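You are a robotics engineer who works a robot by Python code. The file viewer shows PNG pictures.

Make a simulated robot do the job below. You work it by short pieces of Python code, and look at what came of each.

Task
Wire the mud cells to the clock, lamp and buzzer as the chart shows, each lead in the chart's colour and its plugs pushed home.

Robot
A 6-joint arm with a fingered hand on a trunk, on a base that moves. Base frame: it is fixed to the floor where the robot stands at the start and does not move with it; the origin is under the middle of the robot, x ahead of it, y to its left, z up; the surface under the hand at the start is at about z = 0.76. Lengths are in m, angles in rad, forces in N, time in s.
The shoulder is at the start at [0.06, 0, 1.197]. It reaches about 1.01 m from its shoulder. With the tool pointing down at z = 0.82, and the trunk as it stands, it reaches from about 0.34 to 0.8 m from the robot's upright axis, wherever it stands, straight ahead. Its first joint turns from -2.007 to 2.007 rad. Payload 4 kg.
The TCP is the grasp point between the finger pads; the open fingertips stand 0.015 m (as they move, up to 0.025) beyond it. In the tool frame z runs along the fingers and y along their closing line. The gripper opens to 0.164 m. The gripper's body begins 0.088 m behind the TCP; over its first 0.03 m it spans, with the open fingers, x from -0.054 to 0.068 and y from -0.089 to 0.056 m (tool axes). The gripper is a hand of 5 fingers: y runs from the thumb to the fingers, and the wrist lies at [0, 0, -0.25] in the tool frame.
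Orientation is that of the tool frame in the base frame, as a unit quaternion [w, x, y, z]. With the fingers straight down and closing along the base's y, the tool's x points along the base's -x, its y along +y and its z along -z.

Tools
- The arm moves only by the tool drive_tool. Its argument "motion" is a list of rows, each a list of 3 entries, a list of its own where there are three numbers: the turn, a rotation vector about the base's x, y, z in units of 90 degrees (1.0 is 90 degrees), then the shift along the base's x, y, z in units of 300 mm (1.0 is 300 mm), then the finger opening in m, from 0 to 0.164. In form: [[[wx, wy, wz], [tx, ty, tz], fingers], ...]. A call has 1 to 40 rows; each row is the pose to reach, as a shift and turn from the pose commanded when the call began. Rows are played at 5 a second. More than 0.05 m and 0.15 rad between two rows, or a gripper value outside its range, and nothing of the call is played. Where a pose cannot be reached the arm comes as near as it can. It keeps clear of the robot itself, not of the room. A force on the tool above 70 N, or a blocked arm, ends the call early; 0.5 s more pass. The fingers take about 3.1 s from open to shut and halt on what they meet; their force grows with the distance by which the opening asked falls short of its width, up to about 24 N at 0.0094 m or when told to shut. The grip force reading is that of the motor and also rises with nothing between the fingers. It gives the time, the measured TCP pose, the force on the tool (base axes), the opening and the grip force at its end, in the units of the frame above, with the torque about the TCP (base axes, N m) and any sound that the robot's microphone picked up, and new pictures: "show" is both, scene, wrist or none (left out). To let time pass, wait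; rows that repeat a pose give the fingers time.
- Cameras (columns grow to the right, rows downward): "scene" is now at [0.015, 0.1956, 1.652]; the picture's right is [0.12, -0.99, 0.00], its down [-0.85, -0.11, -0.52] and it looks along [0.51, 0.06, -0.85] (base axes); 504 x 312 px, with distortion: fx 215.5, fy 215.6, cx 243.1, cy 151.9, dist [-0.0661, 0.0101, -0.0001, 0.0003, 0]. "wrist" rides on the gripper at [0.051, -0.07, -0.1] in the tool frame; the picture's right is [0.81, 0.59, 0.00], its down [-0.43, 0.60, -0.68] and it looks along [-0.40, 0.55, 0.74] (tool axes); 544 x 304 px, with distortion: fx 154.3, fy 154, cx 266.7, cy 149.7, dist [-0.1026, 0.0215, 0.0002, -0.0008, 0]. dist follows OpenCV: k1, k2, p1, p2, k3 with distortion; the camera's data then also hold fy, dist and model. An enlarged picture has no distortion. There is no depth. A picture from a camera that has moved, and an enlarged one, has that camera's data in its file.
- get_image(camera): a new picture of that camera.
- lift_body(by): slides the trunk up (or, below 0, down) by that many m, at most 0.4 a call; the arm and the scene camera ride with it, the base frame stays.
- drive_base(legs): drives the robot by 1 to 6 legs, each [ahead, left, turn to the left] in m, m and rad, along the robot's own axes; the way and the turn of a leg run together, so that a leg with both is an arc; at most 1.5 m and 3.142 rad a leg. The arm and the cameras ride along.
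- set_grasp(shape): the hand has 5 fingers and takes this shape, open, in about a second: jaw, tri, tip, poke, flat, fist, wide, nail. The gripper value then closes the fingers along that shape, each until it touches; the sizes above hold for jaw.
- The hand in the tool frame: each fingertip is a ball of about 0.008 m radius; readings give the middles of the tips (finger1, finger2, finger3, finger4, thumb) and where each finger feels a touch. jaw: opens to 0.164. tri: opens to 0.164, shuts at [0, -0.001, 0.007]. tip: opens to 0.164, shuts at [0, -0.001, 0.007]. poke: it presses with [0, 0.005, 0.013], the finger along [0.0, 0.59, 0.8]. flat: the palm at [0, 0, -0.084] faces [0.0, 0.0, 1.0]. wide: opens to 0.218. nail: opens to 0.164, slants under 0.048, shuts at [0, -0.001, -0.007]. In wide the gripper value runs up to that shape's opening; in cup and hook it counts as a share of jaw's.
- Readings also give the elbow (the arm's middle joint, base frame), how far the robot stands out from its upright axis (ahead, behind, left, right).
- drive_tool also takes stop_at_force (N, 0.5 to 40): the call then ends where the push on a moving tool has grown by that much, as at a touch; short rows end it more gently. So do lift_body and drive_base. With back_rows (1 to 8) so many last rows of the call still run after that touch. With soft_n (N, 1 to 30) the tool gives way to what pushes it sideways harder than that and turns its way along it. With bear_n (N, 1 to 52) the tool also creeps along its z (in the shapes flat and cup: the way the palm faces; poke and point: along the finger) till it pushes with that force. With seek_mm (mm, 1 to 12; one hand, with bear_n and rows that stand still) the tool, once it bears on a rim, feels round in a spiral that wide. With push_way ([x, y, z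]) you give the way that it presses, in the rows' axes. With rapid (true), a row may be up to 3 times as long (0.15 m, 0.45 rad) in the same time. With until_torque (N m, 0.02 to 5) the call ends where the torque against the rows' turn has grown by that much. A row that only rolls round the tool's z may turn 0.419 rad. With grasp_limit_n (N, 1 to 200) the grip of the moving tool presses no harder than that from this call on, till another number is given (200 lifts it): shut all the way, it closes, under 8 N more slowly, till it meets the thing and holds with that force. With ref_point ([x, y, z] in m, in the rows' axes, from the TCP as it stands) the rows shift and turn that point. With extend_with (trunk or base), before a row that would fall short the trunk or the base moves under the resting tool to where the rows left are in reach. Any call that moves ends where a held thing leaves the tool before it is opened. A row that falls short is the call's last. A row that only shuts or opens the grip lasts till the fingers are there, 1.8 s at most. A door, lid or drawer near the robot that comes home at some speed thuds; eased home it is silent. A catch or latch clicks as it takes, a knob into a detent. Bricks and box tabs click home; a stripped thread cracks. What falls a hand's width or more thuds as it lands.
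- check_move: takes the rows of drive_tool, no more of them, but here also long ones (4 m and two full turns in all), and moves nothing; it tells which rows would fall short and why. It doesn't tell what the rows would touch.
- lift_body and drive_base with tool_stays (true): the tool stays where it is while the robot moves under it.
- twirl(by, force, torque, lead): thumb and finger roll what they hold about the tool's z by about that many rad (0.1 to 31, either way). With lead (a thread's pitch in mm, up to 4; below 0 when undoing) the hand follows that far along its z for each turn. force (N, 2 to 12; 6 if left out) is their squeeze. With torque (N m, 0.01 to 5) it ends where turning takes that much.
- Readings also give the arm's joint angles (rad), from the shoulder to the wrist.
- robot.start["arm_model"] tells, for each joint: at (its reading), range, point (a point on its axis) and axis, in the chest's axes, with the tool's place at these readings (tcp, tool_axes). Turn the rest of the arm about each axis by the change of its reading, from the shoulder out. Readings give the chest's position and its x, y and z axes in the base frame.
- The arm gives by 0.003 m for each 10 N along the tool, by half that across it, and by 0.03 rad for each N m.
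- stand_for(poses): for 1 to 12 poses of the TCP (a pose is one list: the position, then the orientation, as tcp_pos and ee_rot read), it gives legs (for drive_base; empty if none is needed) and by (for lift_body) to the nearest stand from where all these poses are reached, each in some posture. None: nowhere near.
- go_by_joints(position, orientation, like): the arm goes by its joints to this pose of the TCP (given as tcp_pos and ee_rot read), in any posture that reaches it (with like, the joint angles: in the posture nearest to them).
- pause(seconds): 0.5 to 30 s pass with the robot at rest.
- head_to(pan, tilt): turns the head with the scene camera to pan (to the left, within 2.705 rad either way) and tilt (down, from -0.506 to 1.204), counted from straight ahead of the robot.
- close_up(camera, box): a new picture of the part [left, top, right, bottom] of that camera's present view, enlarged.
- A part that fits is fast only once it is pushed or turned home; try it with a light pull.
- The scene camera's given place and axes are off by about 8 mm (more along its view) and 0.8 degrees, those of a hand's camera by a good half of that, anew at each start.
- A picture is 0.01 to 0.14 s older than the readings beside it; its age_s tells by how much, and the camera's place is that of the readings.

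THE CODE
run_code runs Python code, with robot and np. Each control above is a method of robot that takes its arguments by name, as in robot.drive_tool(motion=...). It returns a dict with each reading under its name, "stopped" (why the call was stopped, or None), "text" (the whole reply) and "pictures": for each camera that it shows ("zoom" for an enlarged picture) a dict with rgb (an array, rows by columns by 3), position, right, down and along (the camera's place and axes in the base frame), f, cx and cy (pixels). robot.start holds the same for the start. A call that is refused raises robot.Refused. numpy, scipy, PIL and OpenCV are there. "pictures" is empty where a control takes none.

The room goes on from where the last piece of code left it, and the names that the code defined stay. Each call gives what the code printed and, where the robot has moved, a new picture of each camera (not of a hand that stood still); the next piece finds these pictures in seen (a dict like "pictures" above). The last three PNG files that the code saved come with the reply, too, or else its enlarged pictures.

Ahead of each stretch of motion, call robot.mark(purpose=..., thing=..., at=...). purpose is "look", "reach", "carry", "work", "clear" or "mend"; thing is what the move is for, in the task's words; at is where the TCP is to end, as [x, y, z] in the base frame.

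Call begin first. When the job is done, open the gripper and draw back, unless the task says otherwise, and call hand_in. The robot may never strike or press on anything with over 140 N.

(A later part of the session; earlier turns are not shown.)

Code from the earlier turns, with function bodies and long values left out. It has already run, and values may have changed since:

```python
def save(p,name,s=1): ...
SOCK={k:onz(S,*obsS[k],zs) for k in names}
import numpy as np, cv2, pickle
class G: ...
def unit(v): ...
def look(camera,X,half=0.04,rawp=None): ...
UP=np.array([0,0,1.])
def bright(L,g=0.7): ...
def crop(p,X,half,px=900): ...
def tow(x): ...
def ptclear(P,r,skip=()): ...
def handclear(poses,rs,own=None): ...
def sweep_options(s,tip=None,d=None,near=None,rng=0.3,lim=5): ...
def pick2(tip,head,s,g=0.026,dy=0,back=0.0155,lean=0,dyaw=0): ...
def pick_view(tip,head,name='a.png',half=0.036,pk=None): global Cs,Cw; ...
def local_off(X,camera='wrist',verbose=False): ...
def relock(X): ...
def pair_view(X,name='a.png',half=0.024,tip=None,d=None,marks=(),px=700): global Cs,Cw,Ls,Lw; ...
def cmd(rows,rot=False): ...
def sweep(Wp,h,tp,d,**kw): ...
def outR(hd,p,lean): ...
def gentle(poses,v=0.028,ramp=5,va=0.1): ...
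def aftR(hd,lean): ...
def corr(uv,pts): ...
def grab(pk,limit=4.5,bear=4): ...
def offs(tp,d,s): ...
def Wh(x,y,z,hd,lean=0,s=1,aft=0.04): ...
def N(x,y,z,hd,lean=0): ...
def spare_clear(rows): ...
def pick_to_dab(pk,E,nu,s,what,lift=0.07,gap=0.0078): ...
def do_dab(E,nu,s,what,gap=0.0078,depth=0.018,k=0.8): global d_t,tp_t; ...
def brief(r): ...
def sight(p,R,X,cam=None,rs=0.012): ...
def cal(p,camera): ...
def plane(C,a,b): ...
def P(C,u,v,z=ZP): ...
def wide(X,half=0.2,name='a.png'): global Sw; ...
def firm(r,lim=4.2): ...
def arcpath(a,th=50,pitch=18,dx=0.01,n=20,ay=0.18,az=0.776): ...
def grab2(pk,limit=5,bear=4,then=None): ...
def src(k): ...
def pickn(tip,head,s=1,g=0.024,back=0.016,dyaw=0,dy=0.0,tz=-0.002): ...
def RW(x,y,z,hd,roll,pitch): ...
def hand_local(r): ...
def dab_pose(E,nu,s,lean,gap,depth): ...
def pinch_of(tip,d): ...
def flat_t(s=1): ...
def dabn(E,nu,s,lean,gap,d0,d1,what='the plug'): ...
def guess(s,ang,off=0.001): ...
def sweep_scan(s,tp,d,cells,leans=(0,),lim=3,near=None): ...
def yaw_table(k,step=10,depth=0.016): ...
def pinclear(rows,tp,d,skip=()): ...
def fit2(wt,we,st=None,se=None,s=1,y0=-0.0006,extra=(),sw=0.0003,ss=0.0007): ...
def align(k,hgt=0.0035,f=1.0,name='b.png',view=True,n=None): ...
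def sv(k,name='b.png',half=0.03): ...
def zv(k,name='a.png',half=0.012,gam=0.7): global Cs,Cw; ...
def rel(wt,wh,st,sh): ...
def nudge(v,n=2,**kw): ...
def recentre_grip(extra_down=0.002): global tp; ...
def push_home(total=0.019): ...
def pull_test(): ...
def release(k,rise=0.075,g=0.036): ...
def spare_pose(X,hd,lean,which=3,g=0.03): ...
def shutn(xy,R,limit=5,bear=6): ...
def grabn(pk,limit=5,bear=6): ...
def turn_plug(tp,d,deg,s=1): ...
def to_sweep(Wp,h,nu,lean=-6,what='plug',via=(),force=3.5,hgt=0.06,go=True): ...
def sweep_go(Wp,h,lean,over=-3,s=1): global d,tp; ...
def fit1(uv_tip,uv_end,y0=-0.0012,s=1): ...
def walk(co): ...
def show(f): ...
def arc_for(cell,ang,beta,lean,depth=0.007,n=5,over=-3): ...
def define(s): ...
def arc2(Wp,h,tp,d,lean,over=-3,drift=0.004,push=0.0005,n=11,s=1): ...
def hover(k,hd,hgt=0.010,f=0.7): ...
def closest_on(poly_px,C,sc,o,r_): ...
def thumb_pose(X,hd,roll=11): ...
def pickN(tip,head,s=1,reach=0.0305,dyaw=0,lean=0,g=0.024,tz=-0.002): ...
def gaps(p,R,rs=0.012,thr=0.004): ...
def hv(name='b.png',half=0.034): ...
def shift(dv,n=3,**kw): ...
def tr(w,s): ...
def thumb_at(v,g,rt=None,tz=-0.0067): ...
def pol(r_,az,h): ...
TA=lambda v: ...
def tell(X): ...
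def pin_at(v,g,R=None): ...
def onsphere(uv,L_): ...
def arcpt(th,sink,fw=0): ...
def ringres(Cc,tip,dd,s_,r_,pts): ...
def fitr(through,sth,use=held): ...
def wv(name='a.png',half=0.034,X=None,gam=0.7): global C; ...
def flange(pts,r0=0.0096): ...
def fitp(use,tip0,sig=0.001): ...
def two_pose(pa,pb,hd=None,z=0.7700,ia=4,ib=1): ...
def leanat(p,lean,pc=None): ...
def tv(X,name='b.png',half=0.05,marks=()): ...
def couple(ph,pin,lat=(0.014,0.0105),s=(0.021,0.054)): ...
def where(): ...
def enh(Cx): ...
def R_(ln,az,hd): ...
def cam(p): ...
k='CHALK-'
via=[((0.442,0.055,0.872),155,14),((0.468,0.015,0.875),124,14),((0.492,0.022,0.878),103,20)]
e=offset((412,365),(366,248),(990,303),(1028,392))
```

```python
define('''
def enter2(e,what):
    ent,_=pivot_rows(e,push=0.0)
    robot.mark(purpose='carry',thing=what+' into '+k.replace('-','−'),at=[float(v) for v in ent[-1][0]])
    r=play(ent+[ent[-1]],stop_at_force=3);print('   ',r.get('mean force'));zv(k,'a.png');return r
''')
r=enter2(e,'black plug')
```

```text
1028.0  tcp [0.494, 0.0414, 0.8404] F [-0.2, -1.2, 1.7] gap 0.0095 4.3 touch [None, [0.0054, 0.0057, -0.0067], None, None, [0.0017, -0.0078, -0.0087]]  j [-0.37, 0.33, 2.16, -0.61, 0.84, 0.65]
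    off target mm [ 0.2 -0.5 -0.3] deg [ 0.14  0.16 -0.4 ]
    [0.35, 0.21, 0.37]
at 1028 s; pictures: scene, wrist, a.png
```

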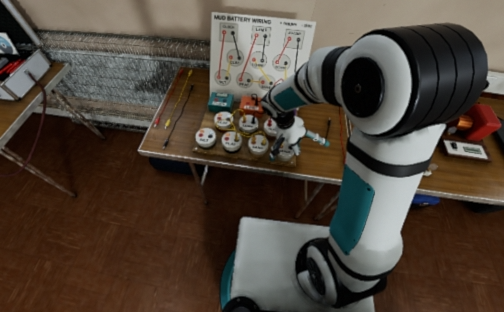

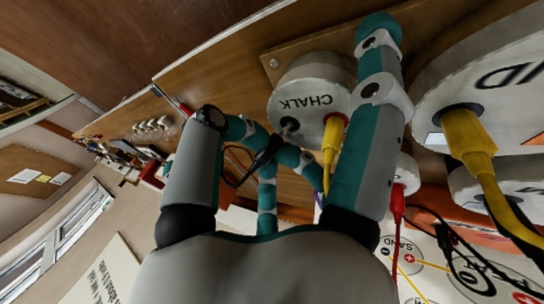

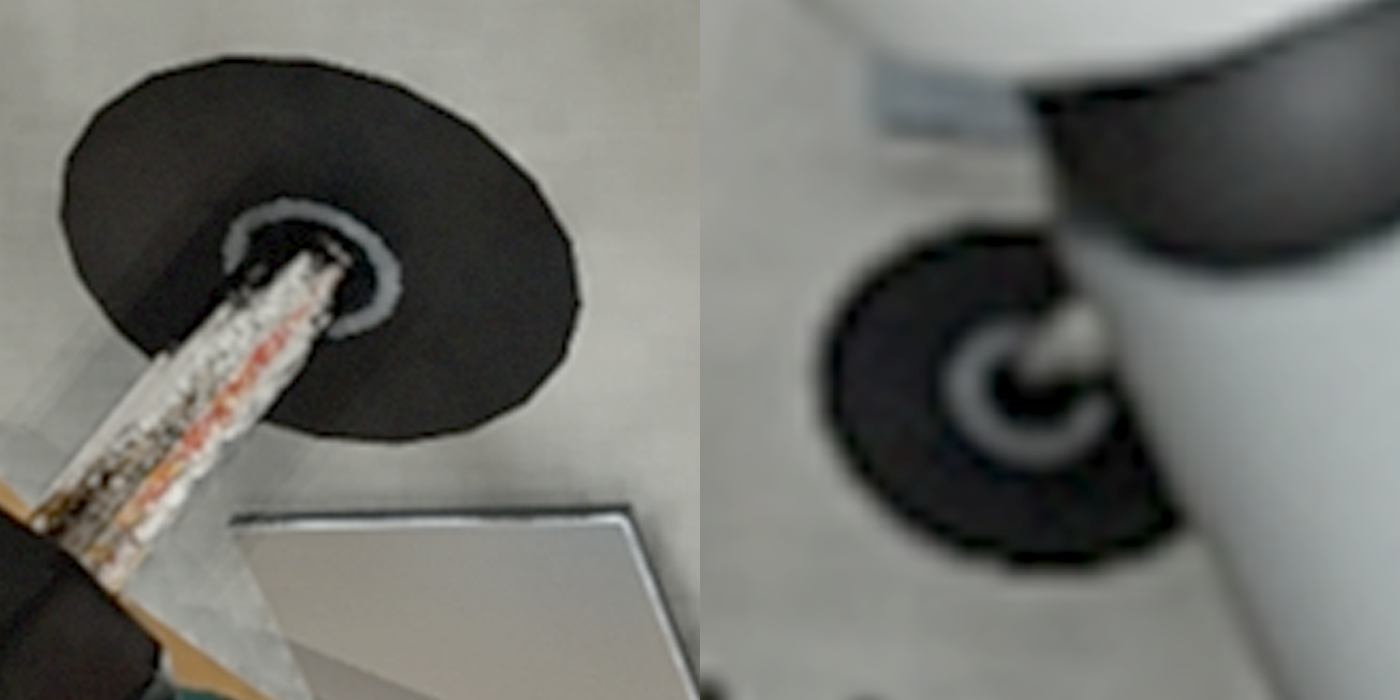

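```python
r=stand(81,z1=-0.0047)
C=crop(bright(look('wrist',SOCK[k]+UP*0.022,0.05),0.45),SOCK[k]+G.ow+UP*0.022,0.04,900);save(C['rgb'],'a.png')
```

```text
0.0087 [(13.5, 'plug CHALK+', 'fin1', 3), (14.2, 'CHALK', 'fin1', 3), (17.5, 'SAND', 'spare0', 3)]
1029.9  tcp [0.4924, 0.0503, 0.8394] F [1.0, -1.1, -0.1] gap 0.0087 0.1 touch [None, [0.0064, 0.0054, -0.0032], None, None, [0.0017, -0.0066, -0.0082]]  j [-0.39, 0.34, 2.16, -0.61, 0.84, 0.66]
    off target mm [ 0.7 -0.4 -1.1] deg [ 0.14  0.16 -0.4 ]
    [0.37, -0.55, 0.99] [[0.0067, 0.0105, -0.0065], [-0.0079, 0.0099, -0.0075], [0.0002, -0.0129, -0.007]]
at 1032 s; pictures: scene, wrist, b.png, a.png
```

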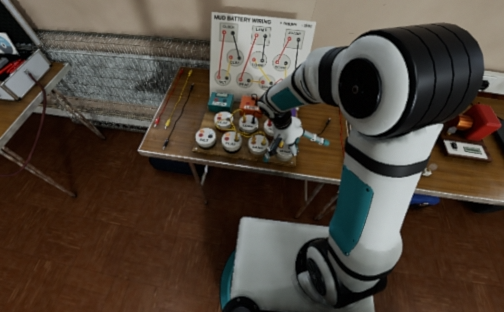

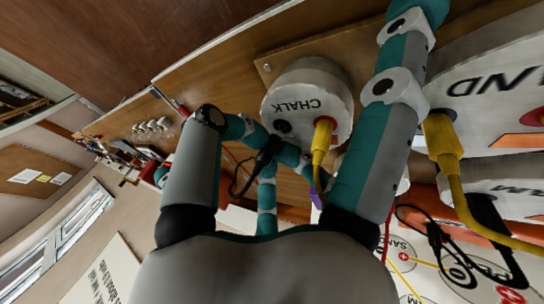

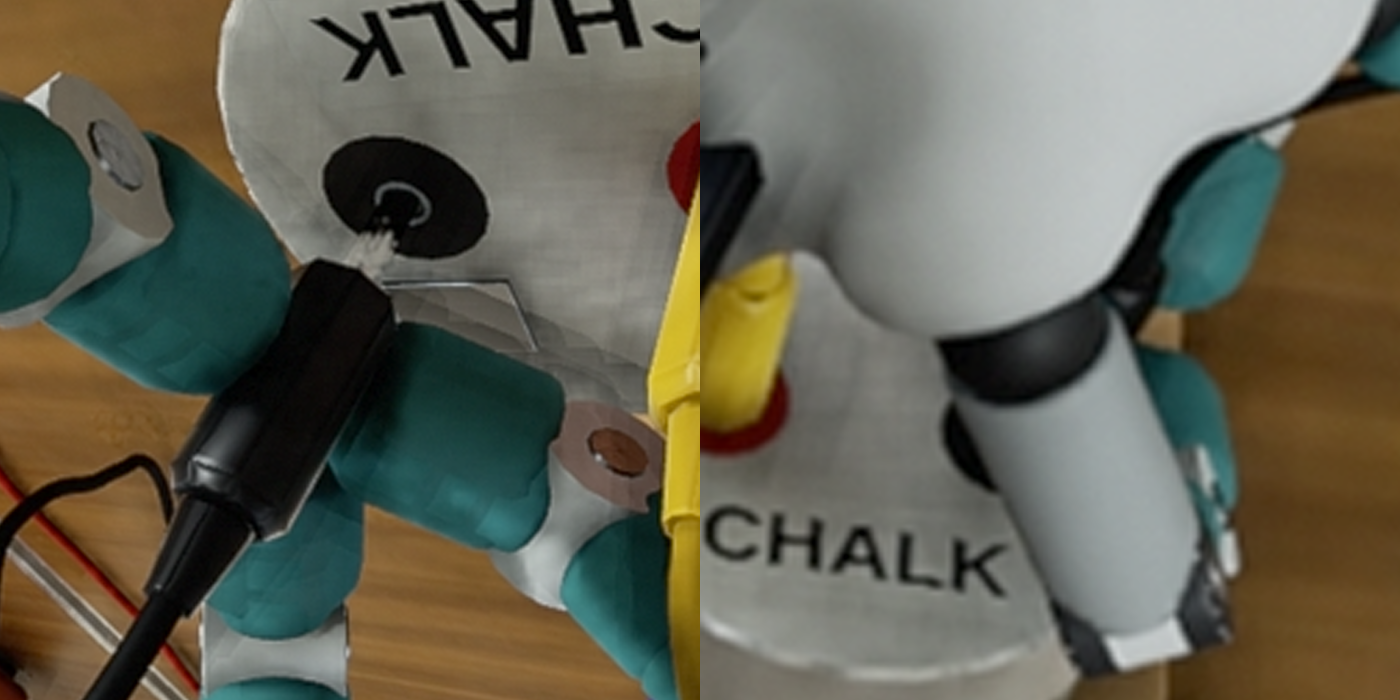

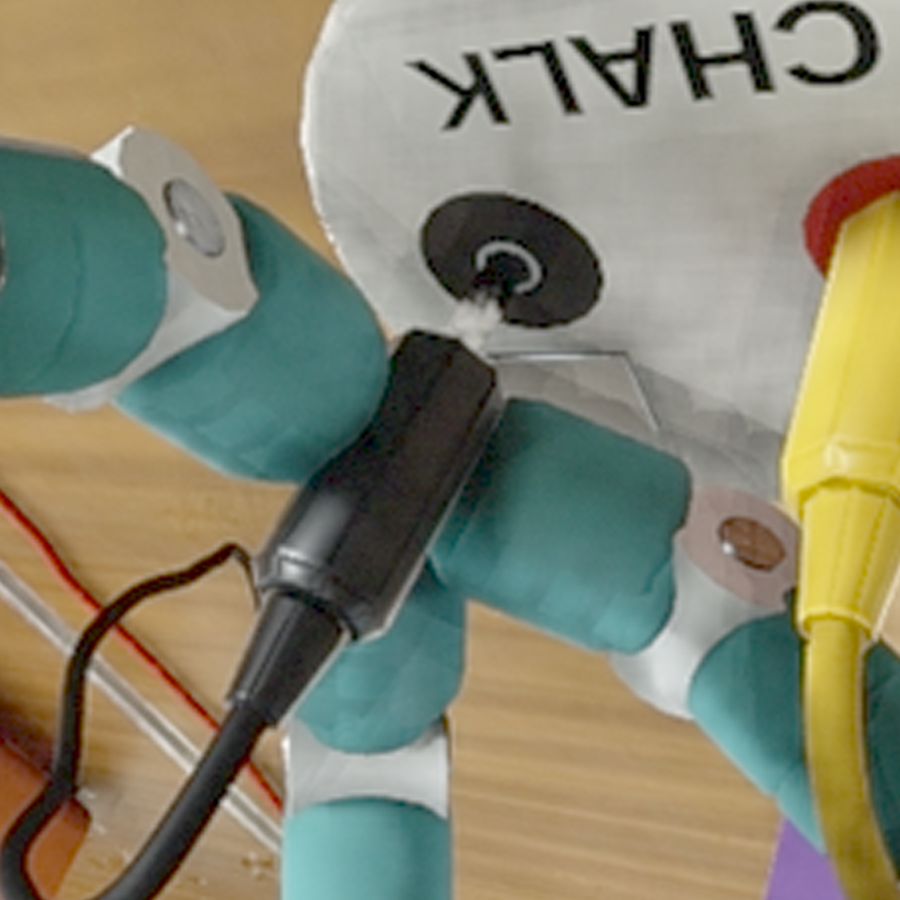

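```python
pa_,ax=fitH({'sh':[(254,570),(385,628),(325,575)],'bb':[(273,594),(352,636),(318,603)],'be':[(227,700),(278,726),(253,710)],'bot':[(500,388),(460,341),(410,331)]},rim=[(421,240),(445,202),(490,193),(565,218),(603,272),(580,318)],depth=0.004);q,s_=where()
```

```text
hole [-1.  -0.5 -0. ] [-0.1 -0.1 -0.1  0.1 -0.1 -0.3]
depth 4.4 lean 7.3 toward -85.0 axis [ 0.012 -0.127  0.992] rms 0.8
axis at the tips (tool) [ 4.9 -3.  -7.8] reach 27.8
at 1032 s; pictures: b.png
```

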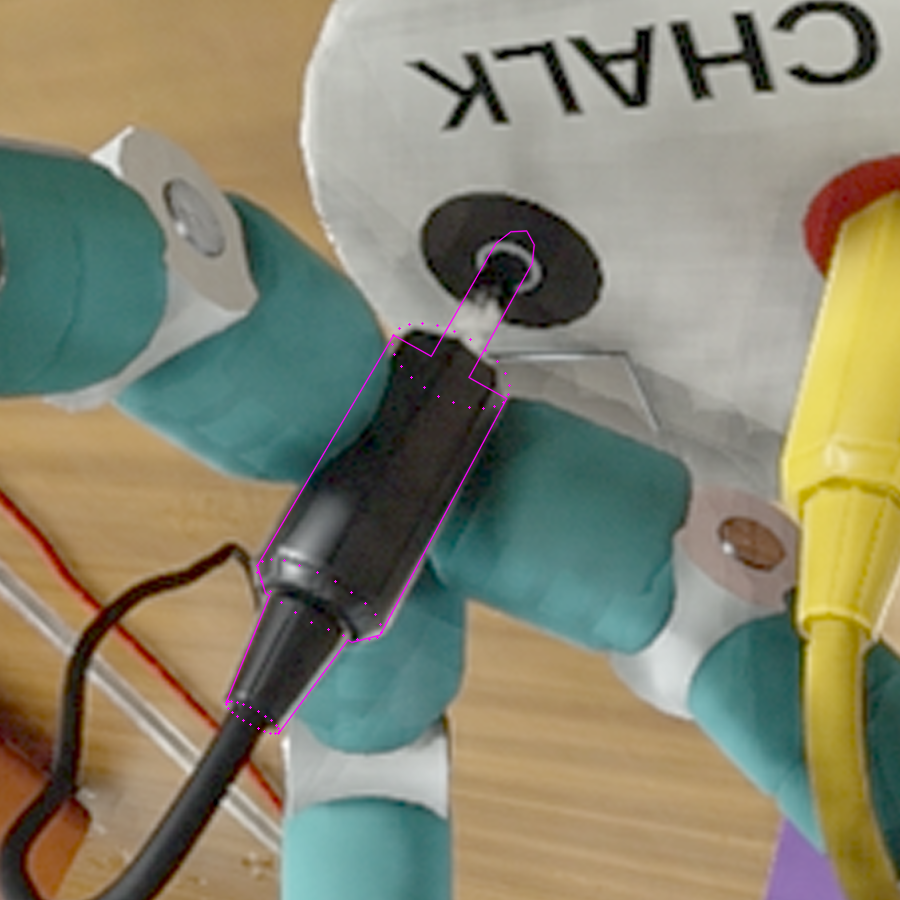

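```python
r=start_in(0.5)
if r['mean force'][2]>1.2:
    ax=unit(np.array([0.03,-0.04,1]));r=upright(100,29,g=0.026,n=5)
    C=crop(bright(look('wrist',SOCK[k]+UP*0.022,0.05),0.45),SOCK[k]+G.ow+UP*0.022,0.04,900);save(C['rgb'],'a.png')
```

```text
[(7.7, 'CHALK', 'fin1', 5), (11.0, 'board', 'spare0', 5)]
1034.5  tcp [0.4922, 0.0517, 0.8338] F [1.2, -0.6, 3.7] gap 0.0044 9.2 touch [None, [0.0062, 0.0047, -0.0082], None, None, [0.0006, -0.0045, -0.0079]]  j [-0.39, 0.35, 2.16, -0.61, 0.83, 0.67]
    off target mm [ 0.7 -0.6 -0.2] deg [ 0.14  0.16 -0.4 ]
    [0.56, -0.84, 2.74] [[0.0053, 0.0102, -0.0078], [-0.004, 0.0028, -0.0091], [-0.0003, -0.0099, -0.0091]]
   from [ 2.7 -5.6 18.7] [(10.2, 'CHALK', 'tip1', 0), (10.4, 'plug CHALK+', 'tip1', 3)]
1036.7  tcp [0.4891, 0.0586, 0.8421] F [-0.4, -0.4, -0.1] gap 0.0261 0.1 touch None  j [-0.15, 0.26, 2.18, 0.0, 0.71, -0.02]
    off target mm [-0.  -1.4 -1.4] deg [ 0.06  0.25 -0.1 ]
at 1037 s; pictures: scene, wrist, a.png
```

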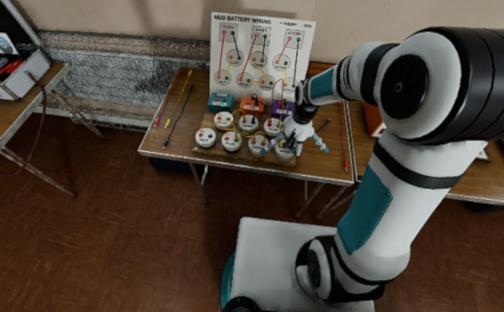

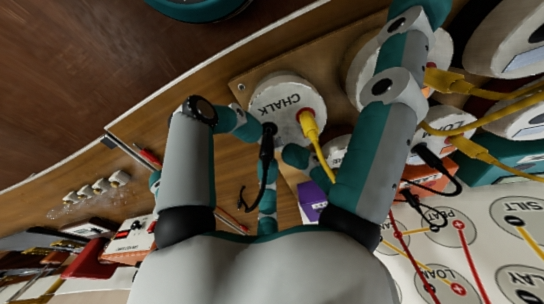

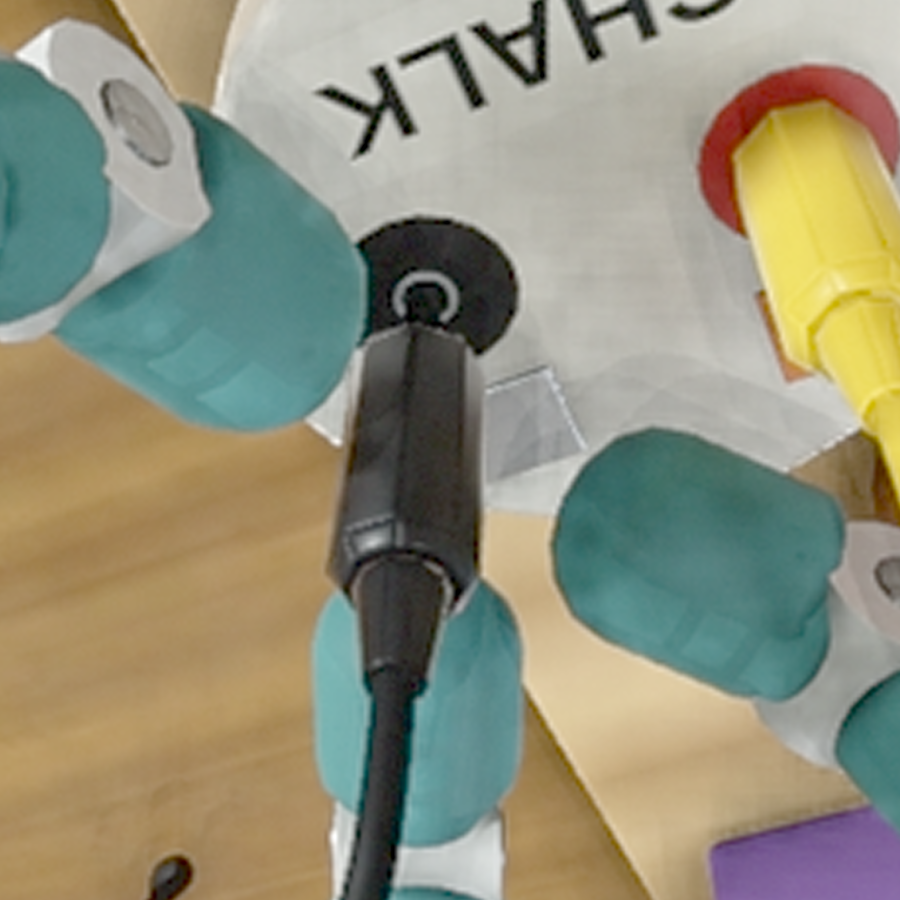

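```python
r=finish({'sh':[(329,560),(481,578),(405,522)],'bb':[(351,588),(450,595),(402,556)],'be':[(364,680),(428,688),(396,667)],'bot':[(478,358),(418,325),(358,352)]},[(358,245),(420,216),(483,233),(519,288),(495,343)])
```

```text
hole [-1.9 -0.8 -0. ] [-0.4  0.1 -0.   0.  -0.3]
depth 5.7 lean 3.3 toward -83.0 axis [ 0.007 -0.058  0.998] rms 0.45
axis at the tips (tool) [ 0.3 -1.8 -7.8] reach 34.7
1038.7  tcp [0.4894, 0.0587, 0.8422] F [-0.4, 0.5, -0.8] gap 0.0075 6.0 touch [None, [0.005, 0.0036, -0.0073], [-0.0022, 0.0063, -0.007], None, [-0.0013, -0.0062, -0.0066]]  j [-0.15, 0.26, 2.18, 0.0, 0.71, -0.02]
    off target mm [ 1.1 -1.5 -1.3] deg [-0.12  0.4  -0.18]
   to the axis [-0.2  1.8  0. ]
1040.2  tcp [0.4896, 0.0617, 0.8416] F [0.8, -0.8, 2.6] gap 0.0085 7.7 touch [None, [0.0047, 0.0052, -0.0074], [-0.0023, 0.0059, -0.0064], None, [-0.0013, -0.006, -0.0078]]  j [-0.16, 0.26, 2.18, 0.0, 0.7, -0.02]
    off target mm [ 1.5 -0.2  1.1] deg [-0.1   0.24 -0.18]
    True [[0.007, 0.0099, -0.0085], [-0.0071, 0.0089, -0.0069], [-0.0002, -0.0117, -0.0073]]
1042.2  tcp [0.4884, 0.0611, 0.8287] F [-0.5, -2.1, 10.8] gap 0.0085 19.7 touch [None, [0.0034, 0.0057, -0.0054], [-0.0025, 0.0064, -0.0045], None, [-0.0002, -0.0063, -0.0049]] HEARD snap j [-0.16, 0.29, 2.18, 0.0, 0.67, -0.02]
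    off target mm [ 0.3 -0.8  3.2] deg [-0.1   0.24 -0.18]
   tips over the socket [ 3.3 15.5 15.8  4.4 15.8] None
at 1042 s; pictures: scene, wrist, b.png, a.png
```

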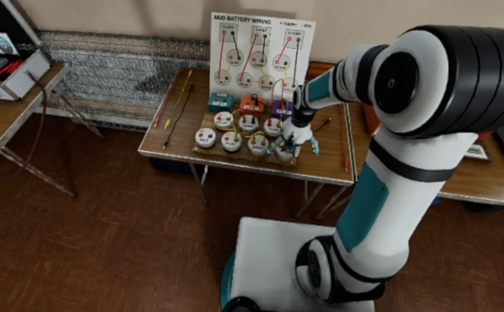

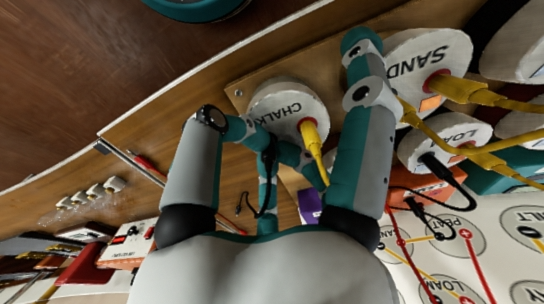

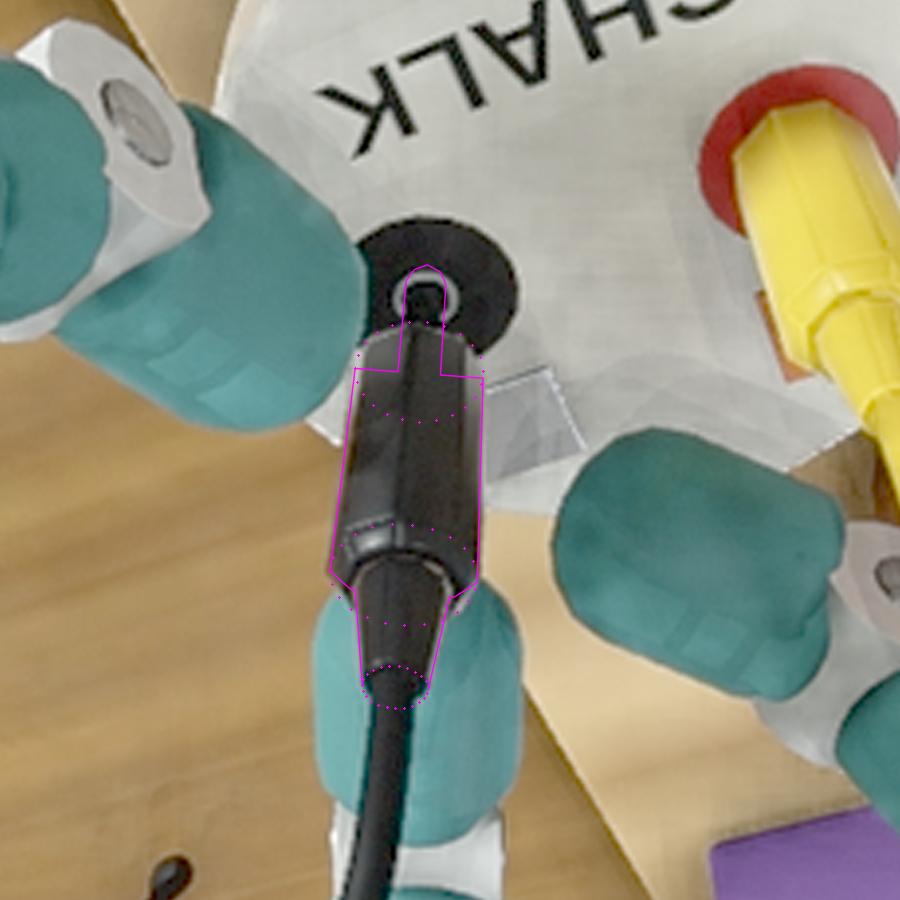

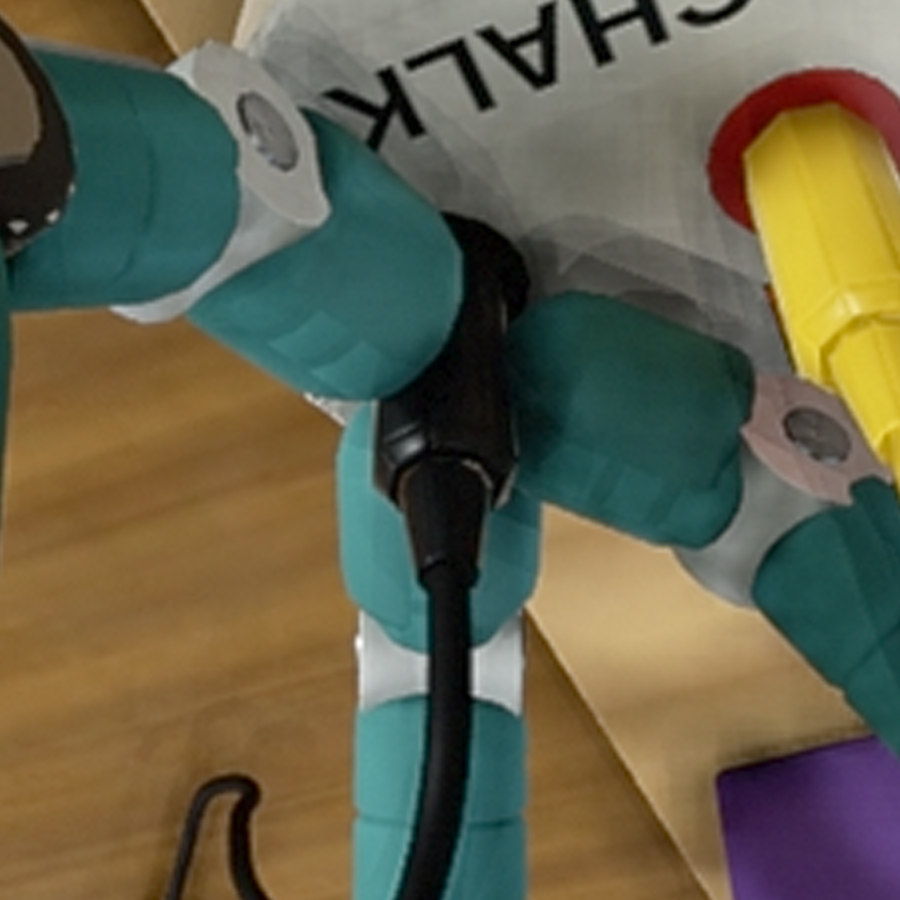

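```python
for f in ['pull3','reseat','slide_out','approach','take','to_rim','dscan','dab_now','dab3','rimview','rim_edge','fitw2']:
    try:
        show(globals()[f])
    except Exception as ex:
        print(f,'ERR',ex)
print(G.done, G.p)
```

```text
def pull3 (want=2.0, first=0.4, rise=0.0028) : if_true G.r.get('mean force')>L114; G.r.get('mean force'); L114: F=G.r['force'][2]; tot=0; h=max(0.0015,((F*first)/1000)); log=[]; L306: for []; v=it; append float(v); >L306; L338: v=(G.p+(UP*0.002)); ?(purpose=robot.mark,thing='work',at=('light pull on the plug in '+k.replace('-','−'))); z0=(G.p[2]+(max(0,F)*0.0001)); L444: for range(5); i=it; a=cur(); if_false (h(>)0.003)>L524; >L526; L524: L526: r=[up(a,(h*0.55))](([]+([up(a,h)]*3)),quiet=True); tot=(tot+=h); if_false r.get('mean force')>L632; >L646; L632: L646: f=r['force'][2]; log.append((round((tot*1000),1),round(f,1),round((float((G.p[2]-z0))*1000),1))); if_true (f(<)-want)>L882; if_false ((G.p[2]-z0)(>)rise)>L886; L882: r['mean force'][2]; >L976; L886: h=float(np.clip((((f+want)+0.4)*0.0005),0.001,0.003)); >L444; L972: play; L976: print('   pull (up, Fz, rose)',log,r.get('heard')); return f; v=?

def reseat (h=0.0095) : a=cur(); L144: for []; v=it; append float(v); >L144; L176: v=G.p; ?(purpose=robot.mark,thing='work',at=('push the plug home in '+k.replace('-','−'))); L214: for []; f=it; append up(a,(-h*f)); >L214; L254: f=(0.4, 0.75, 1, 1, 1); r=?(play,quiet=True); print('   reseat',r.get('mean force'),r.get('heard')); return r; v=?

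def slide_out (az, dist=0.06, z=0.068, g=0.03, hd=None, first=0.042, then=None, stop=2.0) : a=cur(); F=max(0,G.r['force'][2]); a=((a[0]+((UP*F)*0.0004)),a[1],0.0); h0=headof(G.R); u=hvec(az); if_not_none hd>L224; >L226; L224: L226: R1=h0(hd); W=[(a[0],a[1],g),(((a[0]+((UP*first)*0.6))+(u*0.001)),downR(h0),g),(((a[0]+(UP*first))+(u*0.008)),downR(h0),g),(((a[0]+((UP*(first+z))/2))+((u*dist)*0.55)),downR(h0),g),(((a[0]+(UP*z))+(u*dist)),R1,g)]; if_none then>L624; W.append(((W[-1][0]+np.array(then,float)),R1,g)); L624: rows=resample(smooth(W),vl=0.012); G.spare='out'; print('   ',worst(rows[3:],rs=((g/2)+0.008))[:3]); G.spare='now'; L876: for []; v=it; append float(v); >L876; L908: v=W[-1][0]; downR(purpose=robot.mark,thing='clear',at=('plug in '+k.replace('-','−'))); r=play([a,(a[0],a[1],g)],grasp_limit_n=200,quiet=True); r=play(rows,stop_at_force=stop); if_false (k not in G.done)>L1100; G.done.append(k); L1100: return r; v=?

def approach (tip, head, via, what, s=1, reach=0.0295, g=0.026, h=0.016, dyaw=0, vl=0.03, va=0.13, need=3) : G.s=s; pk=pickN(np.array(tip,float),head,s=s,reach=reach,dyaw=dyaw,g=g,tz=G.tz); L162: for []; U=it; p_=U0; h_=U1; append (np.array(p_,float),downR(h_),g); >L162; L252: h_=via; p_=[cur()]; W=((?+?)+[up(pk,0.075),up(pk,0.04),up(pk,h)]); pp=resample(smooth(W),vl=vl,va=va); G.spare='out'; j=joints(pp); w=worst(pp,rs=0.021); print(len(pp),j['err'],j['step'],j['j6'],j['j7'],w,'| at the pick:',gaps(pk[0],pk[1],rs=0.021,thr=0.008).replace('table/','t/')); if_true (j['err'](>)0.002)>L660; if_true (w[0][0](<)need)>L660; if_false (max(j['step'])(>)0.4)>L684; L660: print('NOT MOVED'); return; L684: L736: for []; v=it; append float(v); >L736; L768: v=pk[0]; ?(purpose=robot.mark,thing='reach',at=what); r=play(pp); tv(np.r_[((np.array(tip)-(hvec(head)*0.028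))[:2],0.767)],half=0.045); return r; h_=?; p_=?

def take (wt, we, st=None, se=None, reach=0.0295, dyaw=0, lean=0) : U=lying(wt,we,st,se); Tt=U0; Th=U1; pk=pickN(Tt,Th,s=G.s,reach=reach,dyaw=dyaw,g=G.cg,tz=G.tz); if_false lean>L176; pk=leanat(pk,lean); L176: print('   shift',((pk[0]-G.p)*1000).round(1),'turn',round(((((headof(pk[1])-headof(G.R))+180)%360)-180),1)); good=grab4(pk,limit=5,bear=4.5); d=np.array([float(G.s),0,0]); tp=np.array([(G.s*(reach+0.001)),-0.0014,-0.005]); return good

def to_rim (cell, nu, via, what, lean=20, dH=10, A=0.0215, ang=45, vl=0.026, E=None) : G.dab=dict(cell=cell,nu=nu,lean=lean,dH=dH,ang=ang); DP=dab3(cell,nu,lean,ang=ang,A=A,dH=dH,E=E); pre=up(DP[0],0.004); a=cur(); L160: for []; U=it; p_=U0; h_=U1; l_=U2; append (np.array(p_,float),leanR(h_,G.s,l_),0.0); >L160; L284: l_=via; h_=[a,up(a,0.02)]; p_=?; W=((?+?)+[up(pre,0.022),pre]); pp=resample(smooth(W),vl=vl,va=0.11); G.spare='now'; j=joints((pp+DP)); w=worst(pp[1:],rs=0.012); pc=pinclear(pp[1:],tp,d); print(len(pp),j['err'],j['step'],j['j6'],j['j7'],w,pc,'| dab:',gaps(*DP[-1][:2],**)); if_true (j['err'](>)0.002)>L696; if_true (w[0][0](<)1)>L696; if_true (pc[0](<)3)>L696; if_false (max(j['step'])(>)0.4)>L720; L696: print('NOT MOVED'); return; L720: L780: for []; v=it; append float(v); >L780; L812: v=pre[0]; ?(purpose=robot.mark,thing='carry',at=(what+' to a rim to tilt it')); r=play(pp,grasp_limit_n=4.5); rimview(); return r; l_=?; h_=?; p_=?

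def dscan (cell, nus, leans=(16, 20), dHs=(12,), ang=45) : G.spare='in'; L28: for nus; nu=it; o=[]; L42: for leans; ln=it; L52: for dHs; dH=it; P_=dab3(cell,nu,ln,ang=ang,dH=dH,n=3); w=handclear(P_,0.012,cell); L170: for []; x=it; if_true (x[1](==)cell)>L196; >L170; L196: append x; >L170; L204: x=clear(P_[-1][0],P_[-1][1],0.012,30); own=~[0]; j=joints(P_); if_false (j['err'](<)0.002)>L328; >L330; L328: L330: '%d/%d: %.0f %s %s own %.0f %s%s'((ln%(dH,w[0],w[1],w[2],own[0],own[2],'',' REACH'))); >L52; L350: o.append; >L42; L358: print(cell,nu,' | '.join(o)); >L28; L420: G.spare='now'; return; x=?

def dab_now (A=0.0205, inward=0.0, ang=None, limit=4.0, dz=0.0) : D=G.dab; nu=D['nu']; E=(((rim_edge(D['cell'],nu)+G.ow)-(inward*hvec(nu)))+(UP*dz)); if_true ang>L208; ang; L208: DP=dab3(D['cell'],nu,D['lean'],ang=D['ang'],A=A,dH=D['dH'],E=E); G.spare='in'; print('   ',gaps(*DP[-1][:2],**)); G.spare='now'; L388: for []; v=it; append float(v); >L388; L420: v=DP[-1][0]; ?(purpose=robot.mark,thing='work',at=('tilt the plug on the rim of '+D['cell'])); r=play(cmd(DP,rot=True),stop_at_force=6,grasp_limit_n=limit); X=tow(np.array((0, 0, -0.006))); C=crop(bright(look('wrist',X,0.05),0.7),X,0.045,900); save(C['rgb'],'b.png'); return r; v=?

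def dab3 (cell, nu, lean, ang=45, A=0.0205, r_=0.0048, dH=10, n=9, E=None, a0=0) : s=G.s; if_not_none E>L62; E=rim_edge(cell,nu); L62: E=((E-(hvec(nu)*0.0008))-(UP*0.0023)); H=(nu+(dH*s)); R=leanR(H,s,lean); pc=np.array([0,-0.001,G.tz]); out=[]; L330: for np.radians(np.linspace(((a0+lean)-7),(ang+lean),n)); th=it; c=((E+(hvec(H)*((A*np.cos(th))+(r_*np.sin(th)))))-(UP*((A*np.sin(th))-(r_*np.cos(th))))); out.append(((c-R.apply(pc)),R,0.0)); >L330; L658: return out

def rimview () : nu=G.dab['nu']; cell=G.dab['cell']; X=tow((tp-(d*0.03))); Lw=bright(look('wrist',X,0.05),0.7); C=crop(Lw,X,0.045,900); im=outline(C,tow(tp),G.R.apply(d)); if_false (cell in CELLS)>L502; L348: for (-45, -30, -15, 0, 15, 30, 45); x=it; mark(im,C,(((mid(cell)+G.ow)+(hvec((nu+x))*0.0385))-(UP*0.0015))); >L348; L498: L502: save(im,'b.png'); return

def rim_edge (cell, nu) : return (mid(cell)+(hvec(nu)*0.0392))

def fitw2 (tip_px, end_px) : keep=Cw; Cw=C; U=fit1(tip_px,end_px,-0.0012,s=G.s); a=U0; dd=U1; U=ray(*[C]+tip_px,**); o=U0; r1=U1; U=ray(*[C]+end_px,**); _=U0; r2=U1; o=totool(o); r2=G.R.inv().apply(r2); U=tri([(o,r2),(a,dd)]); X=U0; _=U1; f=(0.0553/np.linalg.norm((X-a))); a=(o+((a-o)*f)); print('   scaled',round(f,3),a.round(4)); Cw=keep; save(outline(C,tow(a),G.R.apply(dd)),'b.png'); return (a,dd); PUSH_EXC_INFO; Cw=keep

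['LOAM-', 'LAMP-', 'PEAT-', 'SAND+', 'SAND-', 'LOAM+', 'OCHRE+', 'BUZZER+', 'OCHRE-', 'CHALK+'] [0.4884 0.0611 0.8287]
at 1042 s; pictures: none, as the robot has not moved
```

```python
print(k,G.s,G.r['force'])
f=pull3(want=1.1)
r=reseat(0.008)
print(G.p, G.r['force'])
for f_ in ['wide','wv','hv','pv','zv','rel','pair_view','carry','to_hole','offset','enter2','stand','fitH','start_in','upright','finish','pose_scan','end_scan','hole_scan2','ref_hole']:
    try:
        show(globals()[f_])
    except Exception as ex:
        print(f_,'ERR',ex)
```

```text
02: for []; v=it; append float(v); >L502; L534: v=pp[-1][0]; ?(purpose=robot.mark,thing=purpose,at=what); return play(pp,grasp_limit_n=limit); l_=?; h_=?; p_=?

def to_hole (head, lean, via, what, h=0.005, out=0.004, rise=0.05, go=True, vl=0.024, need=0.5) : a=cur(); pre=hole_pose(k,head,lean,h); nu=G.dab['nu']; a1=(((a[0]+(hvec(nu)*out))+(UP*0.004)),a[1],0.0); a2=(((a[0]+(hvec(nu)*(out+0.002)))+(UP*rise)),a[1],0.0); L266: for []; U=it; p_=U0; h_=U1; l_=U2; append (np.array(p_,float),leanR(h_,G.s,l_),0.0); >L266; L392: l_=via; h_=[a,a1,a2]; p_=?; W=((?+?)+[up(pre,0.025),up(pre,0.008),pre]); pp=resample(smooth(W),vl=vl,va=0.11); G.spare='now'; j=joints(pp); w=worst(pp[3:],rs=0.012); pc=pinclear(pp[3:-3],tp,d); print(len(pp),j['err'],j['step'],j['j6'],j['j7'],w,pc,'| end:',gaps(*pre[:2],**),pre[0].round(4),'sight',sight(pre[0],pre[1],(SOCK[k]+(UP*0.003)))); if_false go>L946; if_true (j['err'](>)0.002)>L946; if_true (w[0][0](<)need)>L946; if_true (pc[0](<)3)>L946; if_false (max(j['step'])(>)0.4)>L970; L946: print('NOT MOVED'); return; L970: L1022: for []; v=it; append float(v); >L1022; L1054: v=pre[0]; ?(purpose=robot.mark,thing='carry',at=what); r=play(pp,grasp_limit_n=4.5); zv(k,'a.png'); return r; l_=?; h_=?; p_=?

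def offset (wt, wh, st=None, sh=None) : append 0.821; Hw=P(*[Cw]+wh,**); U=ray(*[Cw]+wt,**); o=U0; dr=U1; t=tow(tp); m=((o+(dr*((t-o)@dr)))-Hw); print('   model on the ray',(m*1000).round(1),'off the ray',(np.linalg.norm(np.cross((t-o),dr))*1000).round(1),'slant',np.degrees(np.arcsin(-G.R.apply(d)[2])).round(1)); if_none st>L570; m=((m+rel(wt,wh,st,sh))/2); L570: e=(m-(G.R.apply(d)*0.0013)); print('   e',(e*1000).round(1)); return e

def enter2 (e, what) : U=pivot_rows(e,push=0.0); ent=U0; _=U1; L138: for []; v=it; append float(v); >L138; L170: v=ent[-1][0]; ?(purpose=robot.mark,thing='carry',at=((what+' into ')+k.replace('-','−'))); r=play((ent+[ent[-1]]),stop_at_force=3); print('   ',r.get('mean force')); zv(k,'a.png'); return r; v=?

def stand (th1=81, z1=-0.0046, dg=0.0008) : gq=round((G.r['finger_gap']-dg),4); rows=arc_const(th1,z1=z1,g=gq); G.spare='out'; print('   ',gq,worst(rows,rs=0.012)[:3]); G.spare='now'; a=cur(); L320: for []; v=it; append float(v); >L320; L352: v=rows[-1][0]; ?(purpose=robot.mark,thing='work',at=('stand the plug up in '+k.replace('-','−'))); r=play((([((a[0]-(UP*0.0004)),a[1],gq)]+rows)+([rows[-1]]*2)),stop_at_force=5,grasp_limit_n=4.5); print('   ',r.get('mean force'),G.tips[(1, 2, 4)].round(4).tolist()); pair_view((SOCK[k]+(UP*0.02)),'b.png',half=0.035); pv(); return r; v=?

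def fitH (rings, rim=None, pts=(), Cc=None, depth=0.004) : if_true Cc>L42; Cc; L42: Cc=C; if_none rim>L470; L94: for []; p_=it; append 0.821; append P(*[Cc]+p_,**)[:2]; >L94; L138: p_=rim; Q=?(np.array); MAKE_FUNCTION; SET_FUNCTION_ATTRIBUTE; so=(Q)(<code>,(SOCK[k][:2]+G.ow[:2]),x_scale=0.001); Hh=np.r_[(so.x,0.821)]; print('hole',((Hh-SOCK[k])*1000).round(1),(so.fun*1000).round(1)); L470: Hc=((Hh+cur()[0])-G.p); MAKE_FUNCTION; SET_FUNCTION_ATTRIBUTE; un=<code>; MAKE_FUNCTION; SET_FUNCTION_ATTRIBUTE; f=<code>; x=np.zeros(5); L638: for range(25); it=it; r0=f(x); L724: for []; i=it; append ((f((x+(0.3*np.eye(5)[i])))-f((x-(0.3*np.eye(5)[i]))))/0.6); >L724; L884: i=range(5); J_=~(np.array).T; st=-np.linalg.solve(((J_.T@J_)+(0.02*np.eye(5))),(J_.T@r0)); x=(x+(st*min(1,(3/max(1e-09,np.abs(st).max()))))); if_true (np.abs(st).max()(<)0.02)>L1300; >L638; L1300: (Cc,pts,rings,un); >L1308; L1304: (depth); L1308: U=un(x); a=U0; ax=U1; print('depth',round(((depth*1000)+x[2]),1),'lean',np.degrees(np.arccos(ax[2])).round(1),'toward',np.degrees(np.arctan2(ax[1],ax[0])).round(0),'axis',ax.round(3),'rms',np.sqrt(np.mean((f(x)**2))).round(2)); save(outline(Cc,a,-ax),'b.png'); return (a,ax); least_squares; p_=?

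def start_in (f=0.7) : a=cur(); sd=(((-ax*(1, 1, 0))*0.025)*f); L184: for []; v=it; append float(v); >L184; L216: v=((a[0]+sd)-(UP*0.006)); ?(purpose=robot.mark,thing='work',at=('push the plug into '+k.replace('-','−'))); L418: for []; z_=it; append (((a[0]+sd)-(UP*z_)),a[1],0.0); >L418; L474: z_=(0.0035, 0.0052, 0.0065, 0.0065, 0.0065); rows=(?+[(((a[0]+(sd*0.5))-(UP*0.0008)),a[1],gq),(((a[0]+(sd*0.85))-(UP*0.002)),a[1],gq),(((a[0]+(sd*0.85))-(UP*0.002)),a[1],0.0)]); G.spare='now'; print('   ',worst(rows,rs=0.013)[:2]); r=play(rows,stop_at_force=8,grasp_limit_n=9); print('   ',r.get('mean force'),G.tips[(1, 2, 4)].round(4).tolist()); pv(); return r; v=?

def upright (hd, zz, g=0.024, n=4, fwd=0.0) : a=cur(); pc=np.array((0, -0.001, -0.0076)); R=downR(hd); c0=(a[0]+a[1].apply(pc)); c1=((Hc+(ax*(zz/1000)))+(hvec(hd)*fwd)); sl=Slerp([0,1],Rot.concatenate([a[1],R])); rows=[(a[0],a[1],g)]; L366: for np.linspace(0,1,(n+1))[1:]; u=it; c=(c0+((c1-c0)*min(1,(u*1.4)))); rows.append(((c-sl(u).apply(pc)),sl(u),g)); >L366; L518: G.spare='out'; w=worst(rows[1:],rs=((g/2)+0.0076)); G.spare='now'; print('   from',((c0-Hc)*1000).round(1),w[:2]); L792: for []; v=it; append float(v); >L792; L824: v=rows[-1][0]; ?(purpose=robot.mark,thing='reach',at=('upper body of the plug in '+k.replace('-','−'))); r=play((rows+[rows[-1]]),stop_at_force=8); pv(); return r; v=?

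def finish (rings, rim, lean=0, depth=0.006) : U=fitH(rings,rim=rim,depth=depth); pa_=U0; ax=U1; U=where(); q=U0; s_=U1; dep=((Hh-pa_)@ax); if_true (np.linalg.norm(q[:2])(>)0.011)>L216; if_false (0.031(<)s_)>L214; if_true (s_(<)0.04)>L240; >L216; L214: L216: print('NOT MOVED'); return; L240: L376: for []; v=it; append float(v); >L376; L408: v=(SOCK[k]+(UP*0.008)); ?(purpose=robot.mark,thing='work',at=('push the plug home in '+k.replace('-','−'))); good=shut_on(q); print('   ',good,G.tips[(1, 2, 4)].round(4).tolist()); if_false good>L618; >L620; L618: L620: r=None; pv(); return r; press((0.0207-dep),lean,grip=20,stop=16); v=?

def pose_scan (lns, hds) : G.spare='now'; L28: for lns; ln=it; o=[]; L44: for hds; hd=it; p=hole_pose(k,hd,ln,h=-0.002); w=p[1].apply(d); u=unit((w*(1, 1, 0))); th=np.arcsin(-w[2]); p2=(((p[0]+((u*0.031)*np.cos(th)))+(UP*((0.031*(1-np.sin(th)))-0.004))),p[1],0); c=handclear([p],0.012); c2=handclear([p2],0.012); o.append(('%d(h%d): %.0f %s/%s, up %.0f %s/%s, see %d'%(hd,headof(p[1]),c[0],c[1].replace('plug ','p'),c[2],c2[0],c2[1].replace('plug ','p'),c2[2],sight((p[0]+(UP*0.006)),p[1],(SOCK[k]+(UP*0.003)))[0]))); >L44; L706: print('lean',ln,('slant %.0f'%np.degrees(th)),' | '.join(o)); >L28; L818: return

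def end_scan (hs, lns=(0,), z=0.016) : pc=np.array([0,-0.001,G.tz]); G.spare='hard'; o=[]; L108: for hs; h=it; L118: for lns; ln=it; R=leanR(h,1,ln); w=handclear([(((SOCK[k]+(UP*z))-R.apply(pc)),R,0)],0.012,None); o.append(('%d/%+d: %.0f(%s,%s)'%[h,ln]+w)); >L118; L312: >L108; L320: G.spare='now'; print(' | '.join(o)); return

def hole_scan2 (k, s, hps=range(-180, 180, 6), ang=43, lean=20, L=0.032, cam=None, need=1.5) : H=SOCK[k]; pc=np.array([0,-0.001,G.tz]); o=[]; L104: for hps; hp=it; P_=[]; G.spare='now'; L170: for (((ang+lean),lean,-0.002),(76,(lean*0.6),-0.003),(89, 0, -0.003)); U=it; th=U0; ln=U1; dz=U2; R=leanR(hp,s,ln); th=np.radians(th); P_.append(((((H+(UP*dz))+(L*((-np.cos(th)*hvec(hp))+(np.sin(th)*UP))))-R.apply(pc)),R,0)); >L170; L482: w=handclear(P_,0.012,None); if_false (w[0](<)need)>L534; >L104; L534: G.spare='hard'; best=(-99,); L564: for (0, 3, -3, 5, -5); ln=it; R=leanR(hp,s,ln); w2=handclear([(((H+(UP*0.016))-R.apply(pc)),R,0)],0.012,None); if_true (w2[0](>)(best[0]+0.5))>L718; >L564; L718: if_true (best[0](<)0)>L740; >L564; L740: best=(w2+(ln)); >L564; L756: G.spare='now'; sg=sight((P_[0][0]+(UP*0.004)),P_[0][1],(H+(UP*0.003)),cam=cam)[0]; if_true (best[0](>)-1)>L918; if_true ('plug' not in best[1])>L918; >L104; L918: o.append(('%d: %.0f(%s) end %.0f(%s,%+d) see %d'%(hp,w[0],w[1].replace('plug ','p'),best[0],best[1].replace('plug ','p'),best[3],sg))); >L104; L1072: print(k,'s',s,'|',' | '.join(o)); return

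def ref_hole (px, other) : append 0.821; Hm=P(*[C]+px,**); Hh=((SOCK[k]+Hm)-SOCK[other]); print('   ref',((Hm-SOCK[other])*1000).round(1)); return
at 1047 s; pictures: scene, wrist
```

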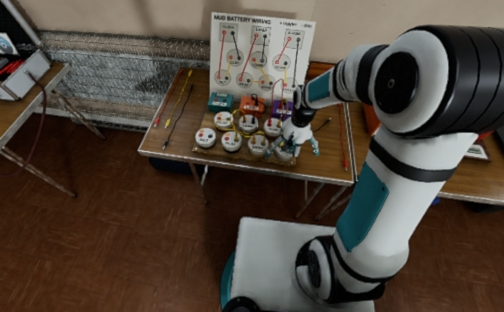

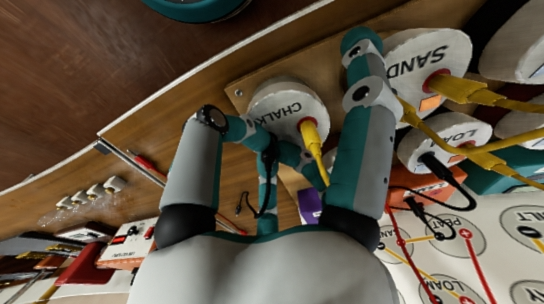

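```python
print(f, G.p, G.r['force'], G.r.get('mean force'), G.r['finger_gap'], G.r.get('heard'))
for f_ in ['wide','wv','hv','pv','zv','rel','pair_view','carry']:
    try:
        show(globals()[f_])
    except Exception as ex:
        print(f_,'ERR',ex)
pv()
```

```text
-2.0 [0.489  0.0606 0.8275] [0.9, -2.9, 8.2] [0.8, -2.34, 9.13] 0.0084 None
def wide (X, half=0.2, name='a.png') : X=np.array(X,float); Sw=crop(bright(look('scene',X,half),0.8),X,half,1000); save(Sw['rgb'],name); return

def wv (name='a.png', half=0.034, X=None, gam=0.7) : d_=globals()['d']; t_=globals()['tp']; if_not_none X>L90; X=tow((t_-(d_*0.022))); L90: Lw=bright(look('wrist',X,(half*1.1)),gam); C=crop(Lw,X,half,900); save(np.hstack([C['rgb'],outline(C,tow(t_),G.R.apply(d_))]),name); return

def hv (name='b.png', half=0.034) : d_=globals()['d']; t_=globals()['tp']; pair_view(tow((t_-(d_*0.027))),name,half=half,tip=tow(t_),d=G.R.apply(d_)); return

def pv (name='a.png') : X=((SOCK[k]+G.ow)+(UP*0.022)); C=crop(bright(look('wrist',X,0.05),0.7),X,0.04,900); save(C['rgb'],name); return

def zv (k, name='a.png', half=0.012, gam=0.7) : X=((SOCK[k]+G.ow)+(UP*0.004)); pair_view(X,name,half=half); save(np.hstack([bright(Cw,gam)['rgb'],bright(Cs,gam)['rgb']]),name); return

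def rel (wt, wh, st, sh) : H=(SOCK[k]+G.ow); rs=[]; L144: for ((Cw,wt,wh),(Cs,((st[0]-700),st[1]),((sh[0]-700),sh[1]))); U=it; C=U0; t=U1; hh=U2; append H[2]; sh_=(H-onz(*[C]+hh,**)); U=ray(*[C]+t,**); o=U0; dr=U1; rs.append(((o+sh_),dr)); >L144; L270: U=tri(rs); X=U0; e=U1; print('tip - hole mm',((X-H)*1000).round(2),'miss',np.round((e[0]*1000),2),'model',((tow(tp)-H)*1000).round(1)); return (X-H)

def pair_view (X, name='a.png', half=0.024, tip=None, d=None, marks=(), px=700) : Lw=bright(look('wrist',X,(half*1.15)),0.8); Ls=bright(look('scene',X,half),0.8); Ls['position']=((Ls['position']+G.ow)-G.os); Cw=crop(Lw,X,half,px); Cs=crop(Ls,X,(half*1.25),px); o=[]; L298: for (Cw,Cs); C=it; if_not_none tip>L348; >L370; L348: L370: im=outline(C,tip,d); L376: for marks; M=it; mark(im,C,M); >L376; L410: o.append(im); >L298; L452: C['rgb'].copy(); save(np.hstack(o),name); return

def carry (W, what, vl=0.024, limit=7, need=5, purpose='carry') : a=cur(); L64: for []; U=it; p_=U0; h_=U1; l_=U2; append (np.array(p_,float),leanR(h_,G.s,l_),a[2]); >L64; L194: l_=W; h_=[a]; p_=smooth; pp=?(?((?+resample)),vl=vl,va=0.1); G.spare='now'; j=joints(pp); w=worst(pp[2:],rs=0.013); print(len(pp),j['err'],j['step'],j['j6'],j['j7'],w[:2]); if_true (j['err'](>)0.002)>L420; if_false (w[0][0](<)need)>L444; L420: print('NOT MOVED'); return; L444: L502: for []; v=it; append float(v); >L502; L534: v=pp[-1][0]; ?(purpose=robot.mark,thing=purpose,at=what); return play(pp,grasp_limit_n=limit); l_=?; h_=?; p_=?
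at 1047 s; pictures: a.png
```

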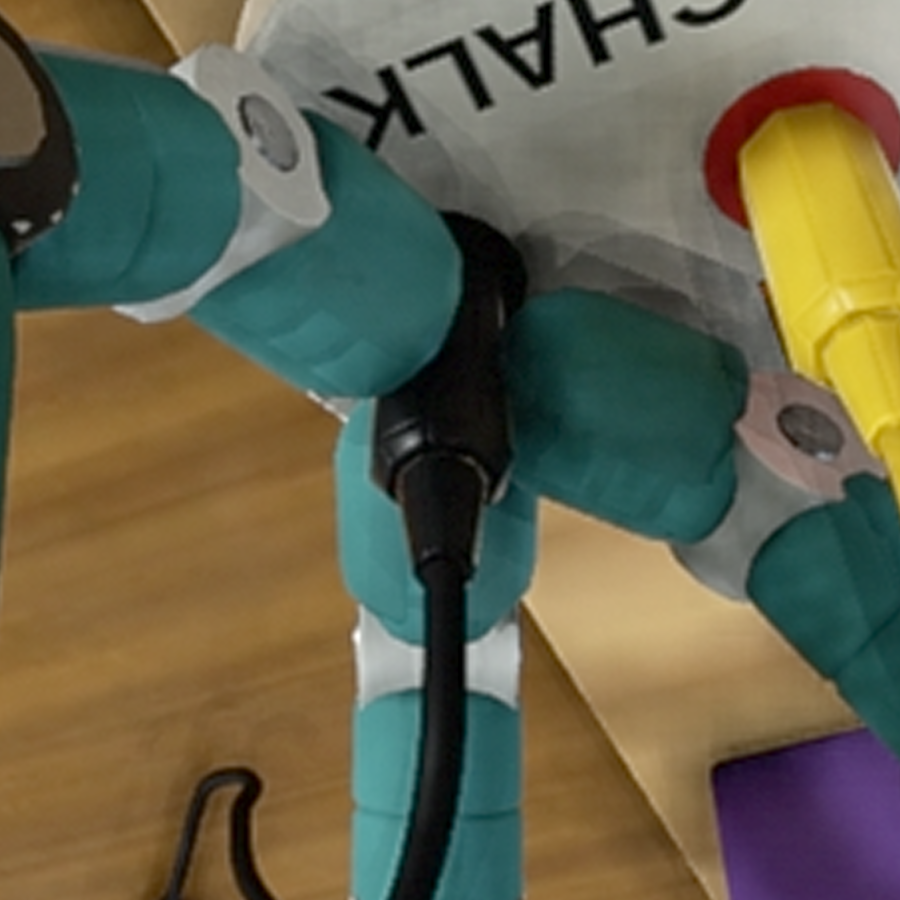

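```python
wide((0.53,0.05,0.88),0.16,'a.png')
X=tow(np.array((0,0.01,-0.03)))
Cc=crop(bright(look('wrist',X,0.10),0.7),X,0.10,1000)
save(Cc['rgb'],'b.png')
```

```text
at 1047 s; pictures: a.png, b.png
```

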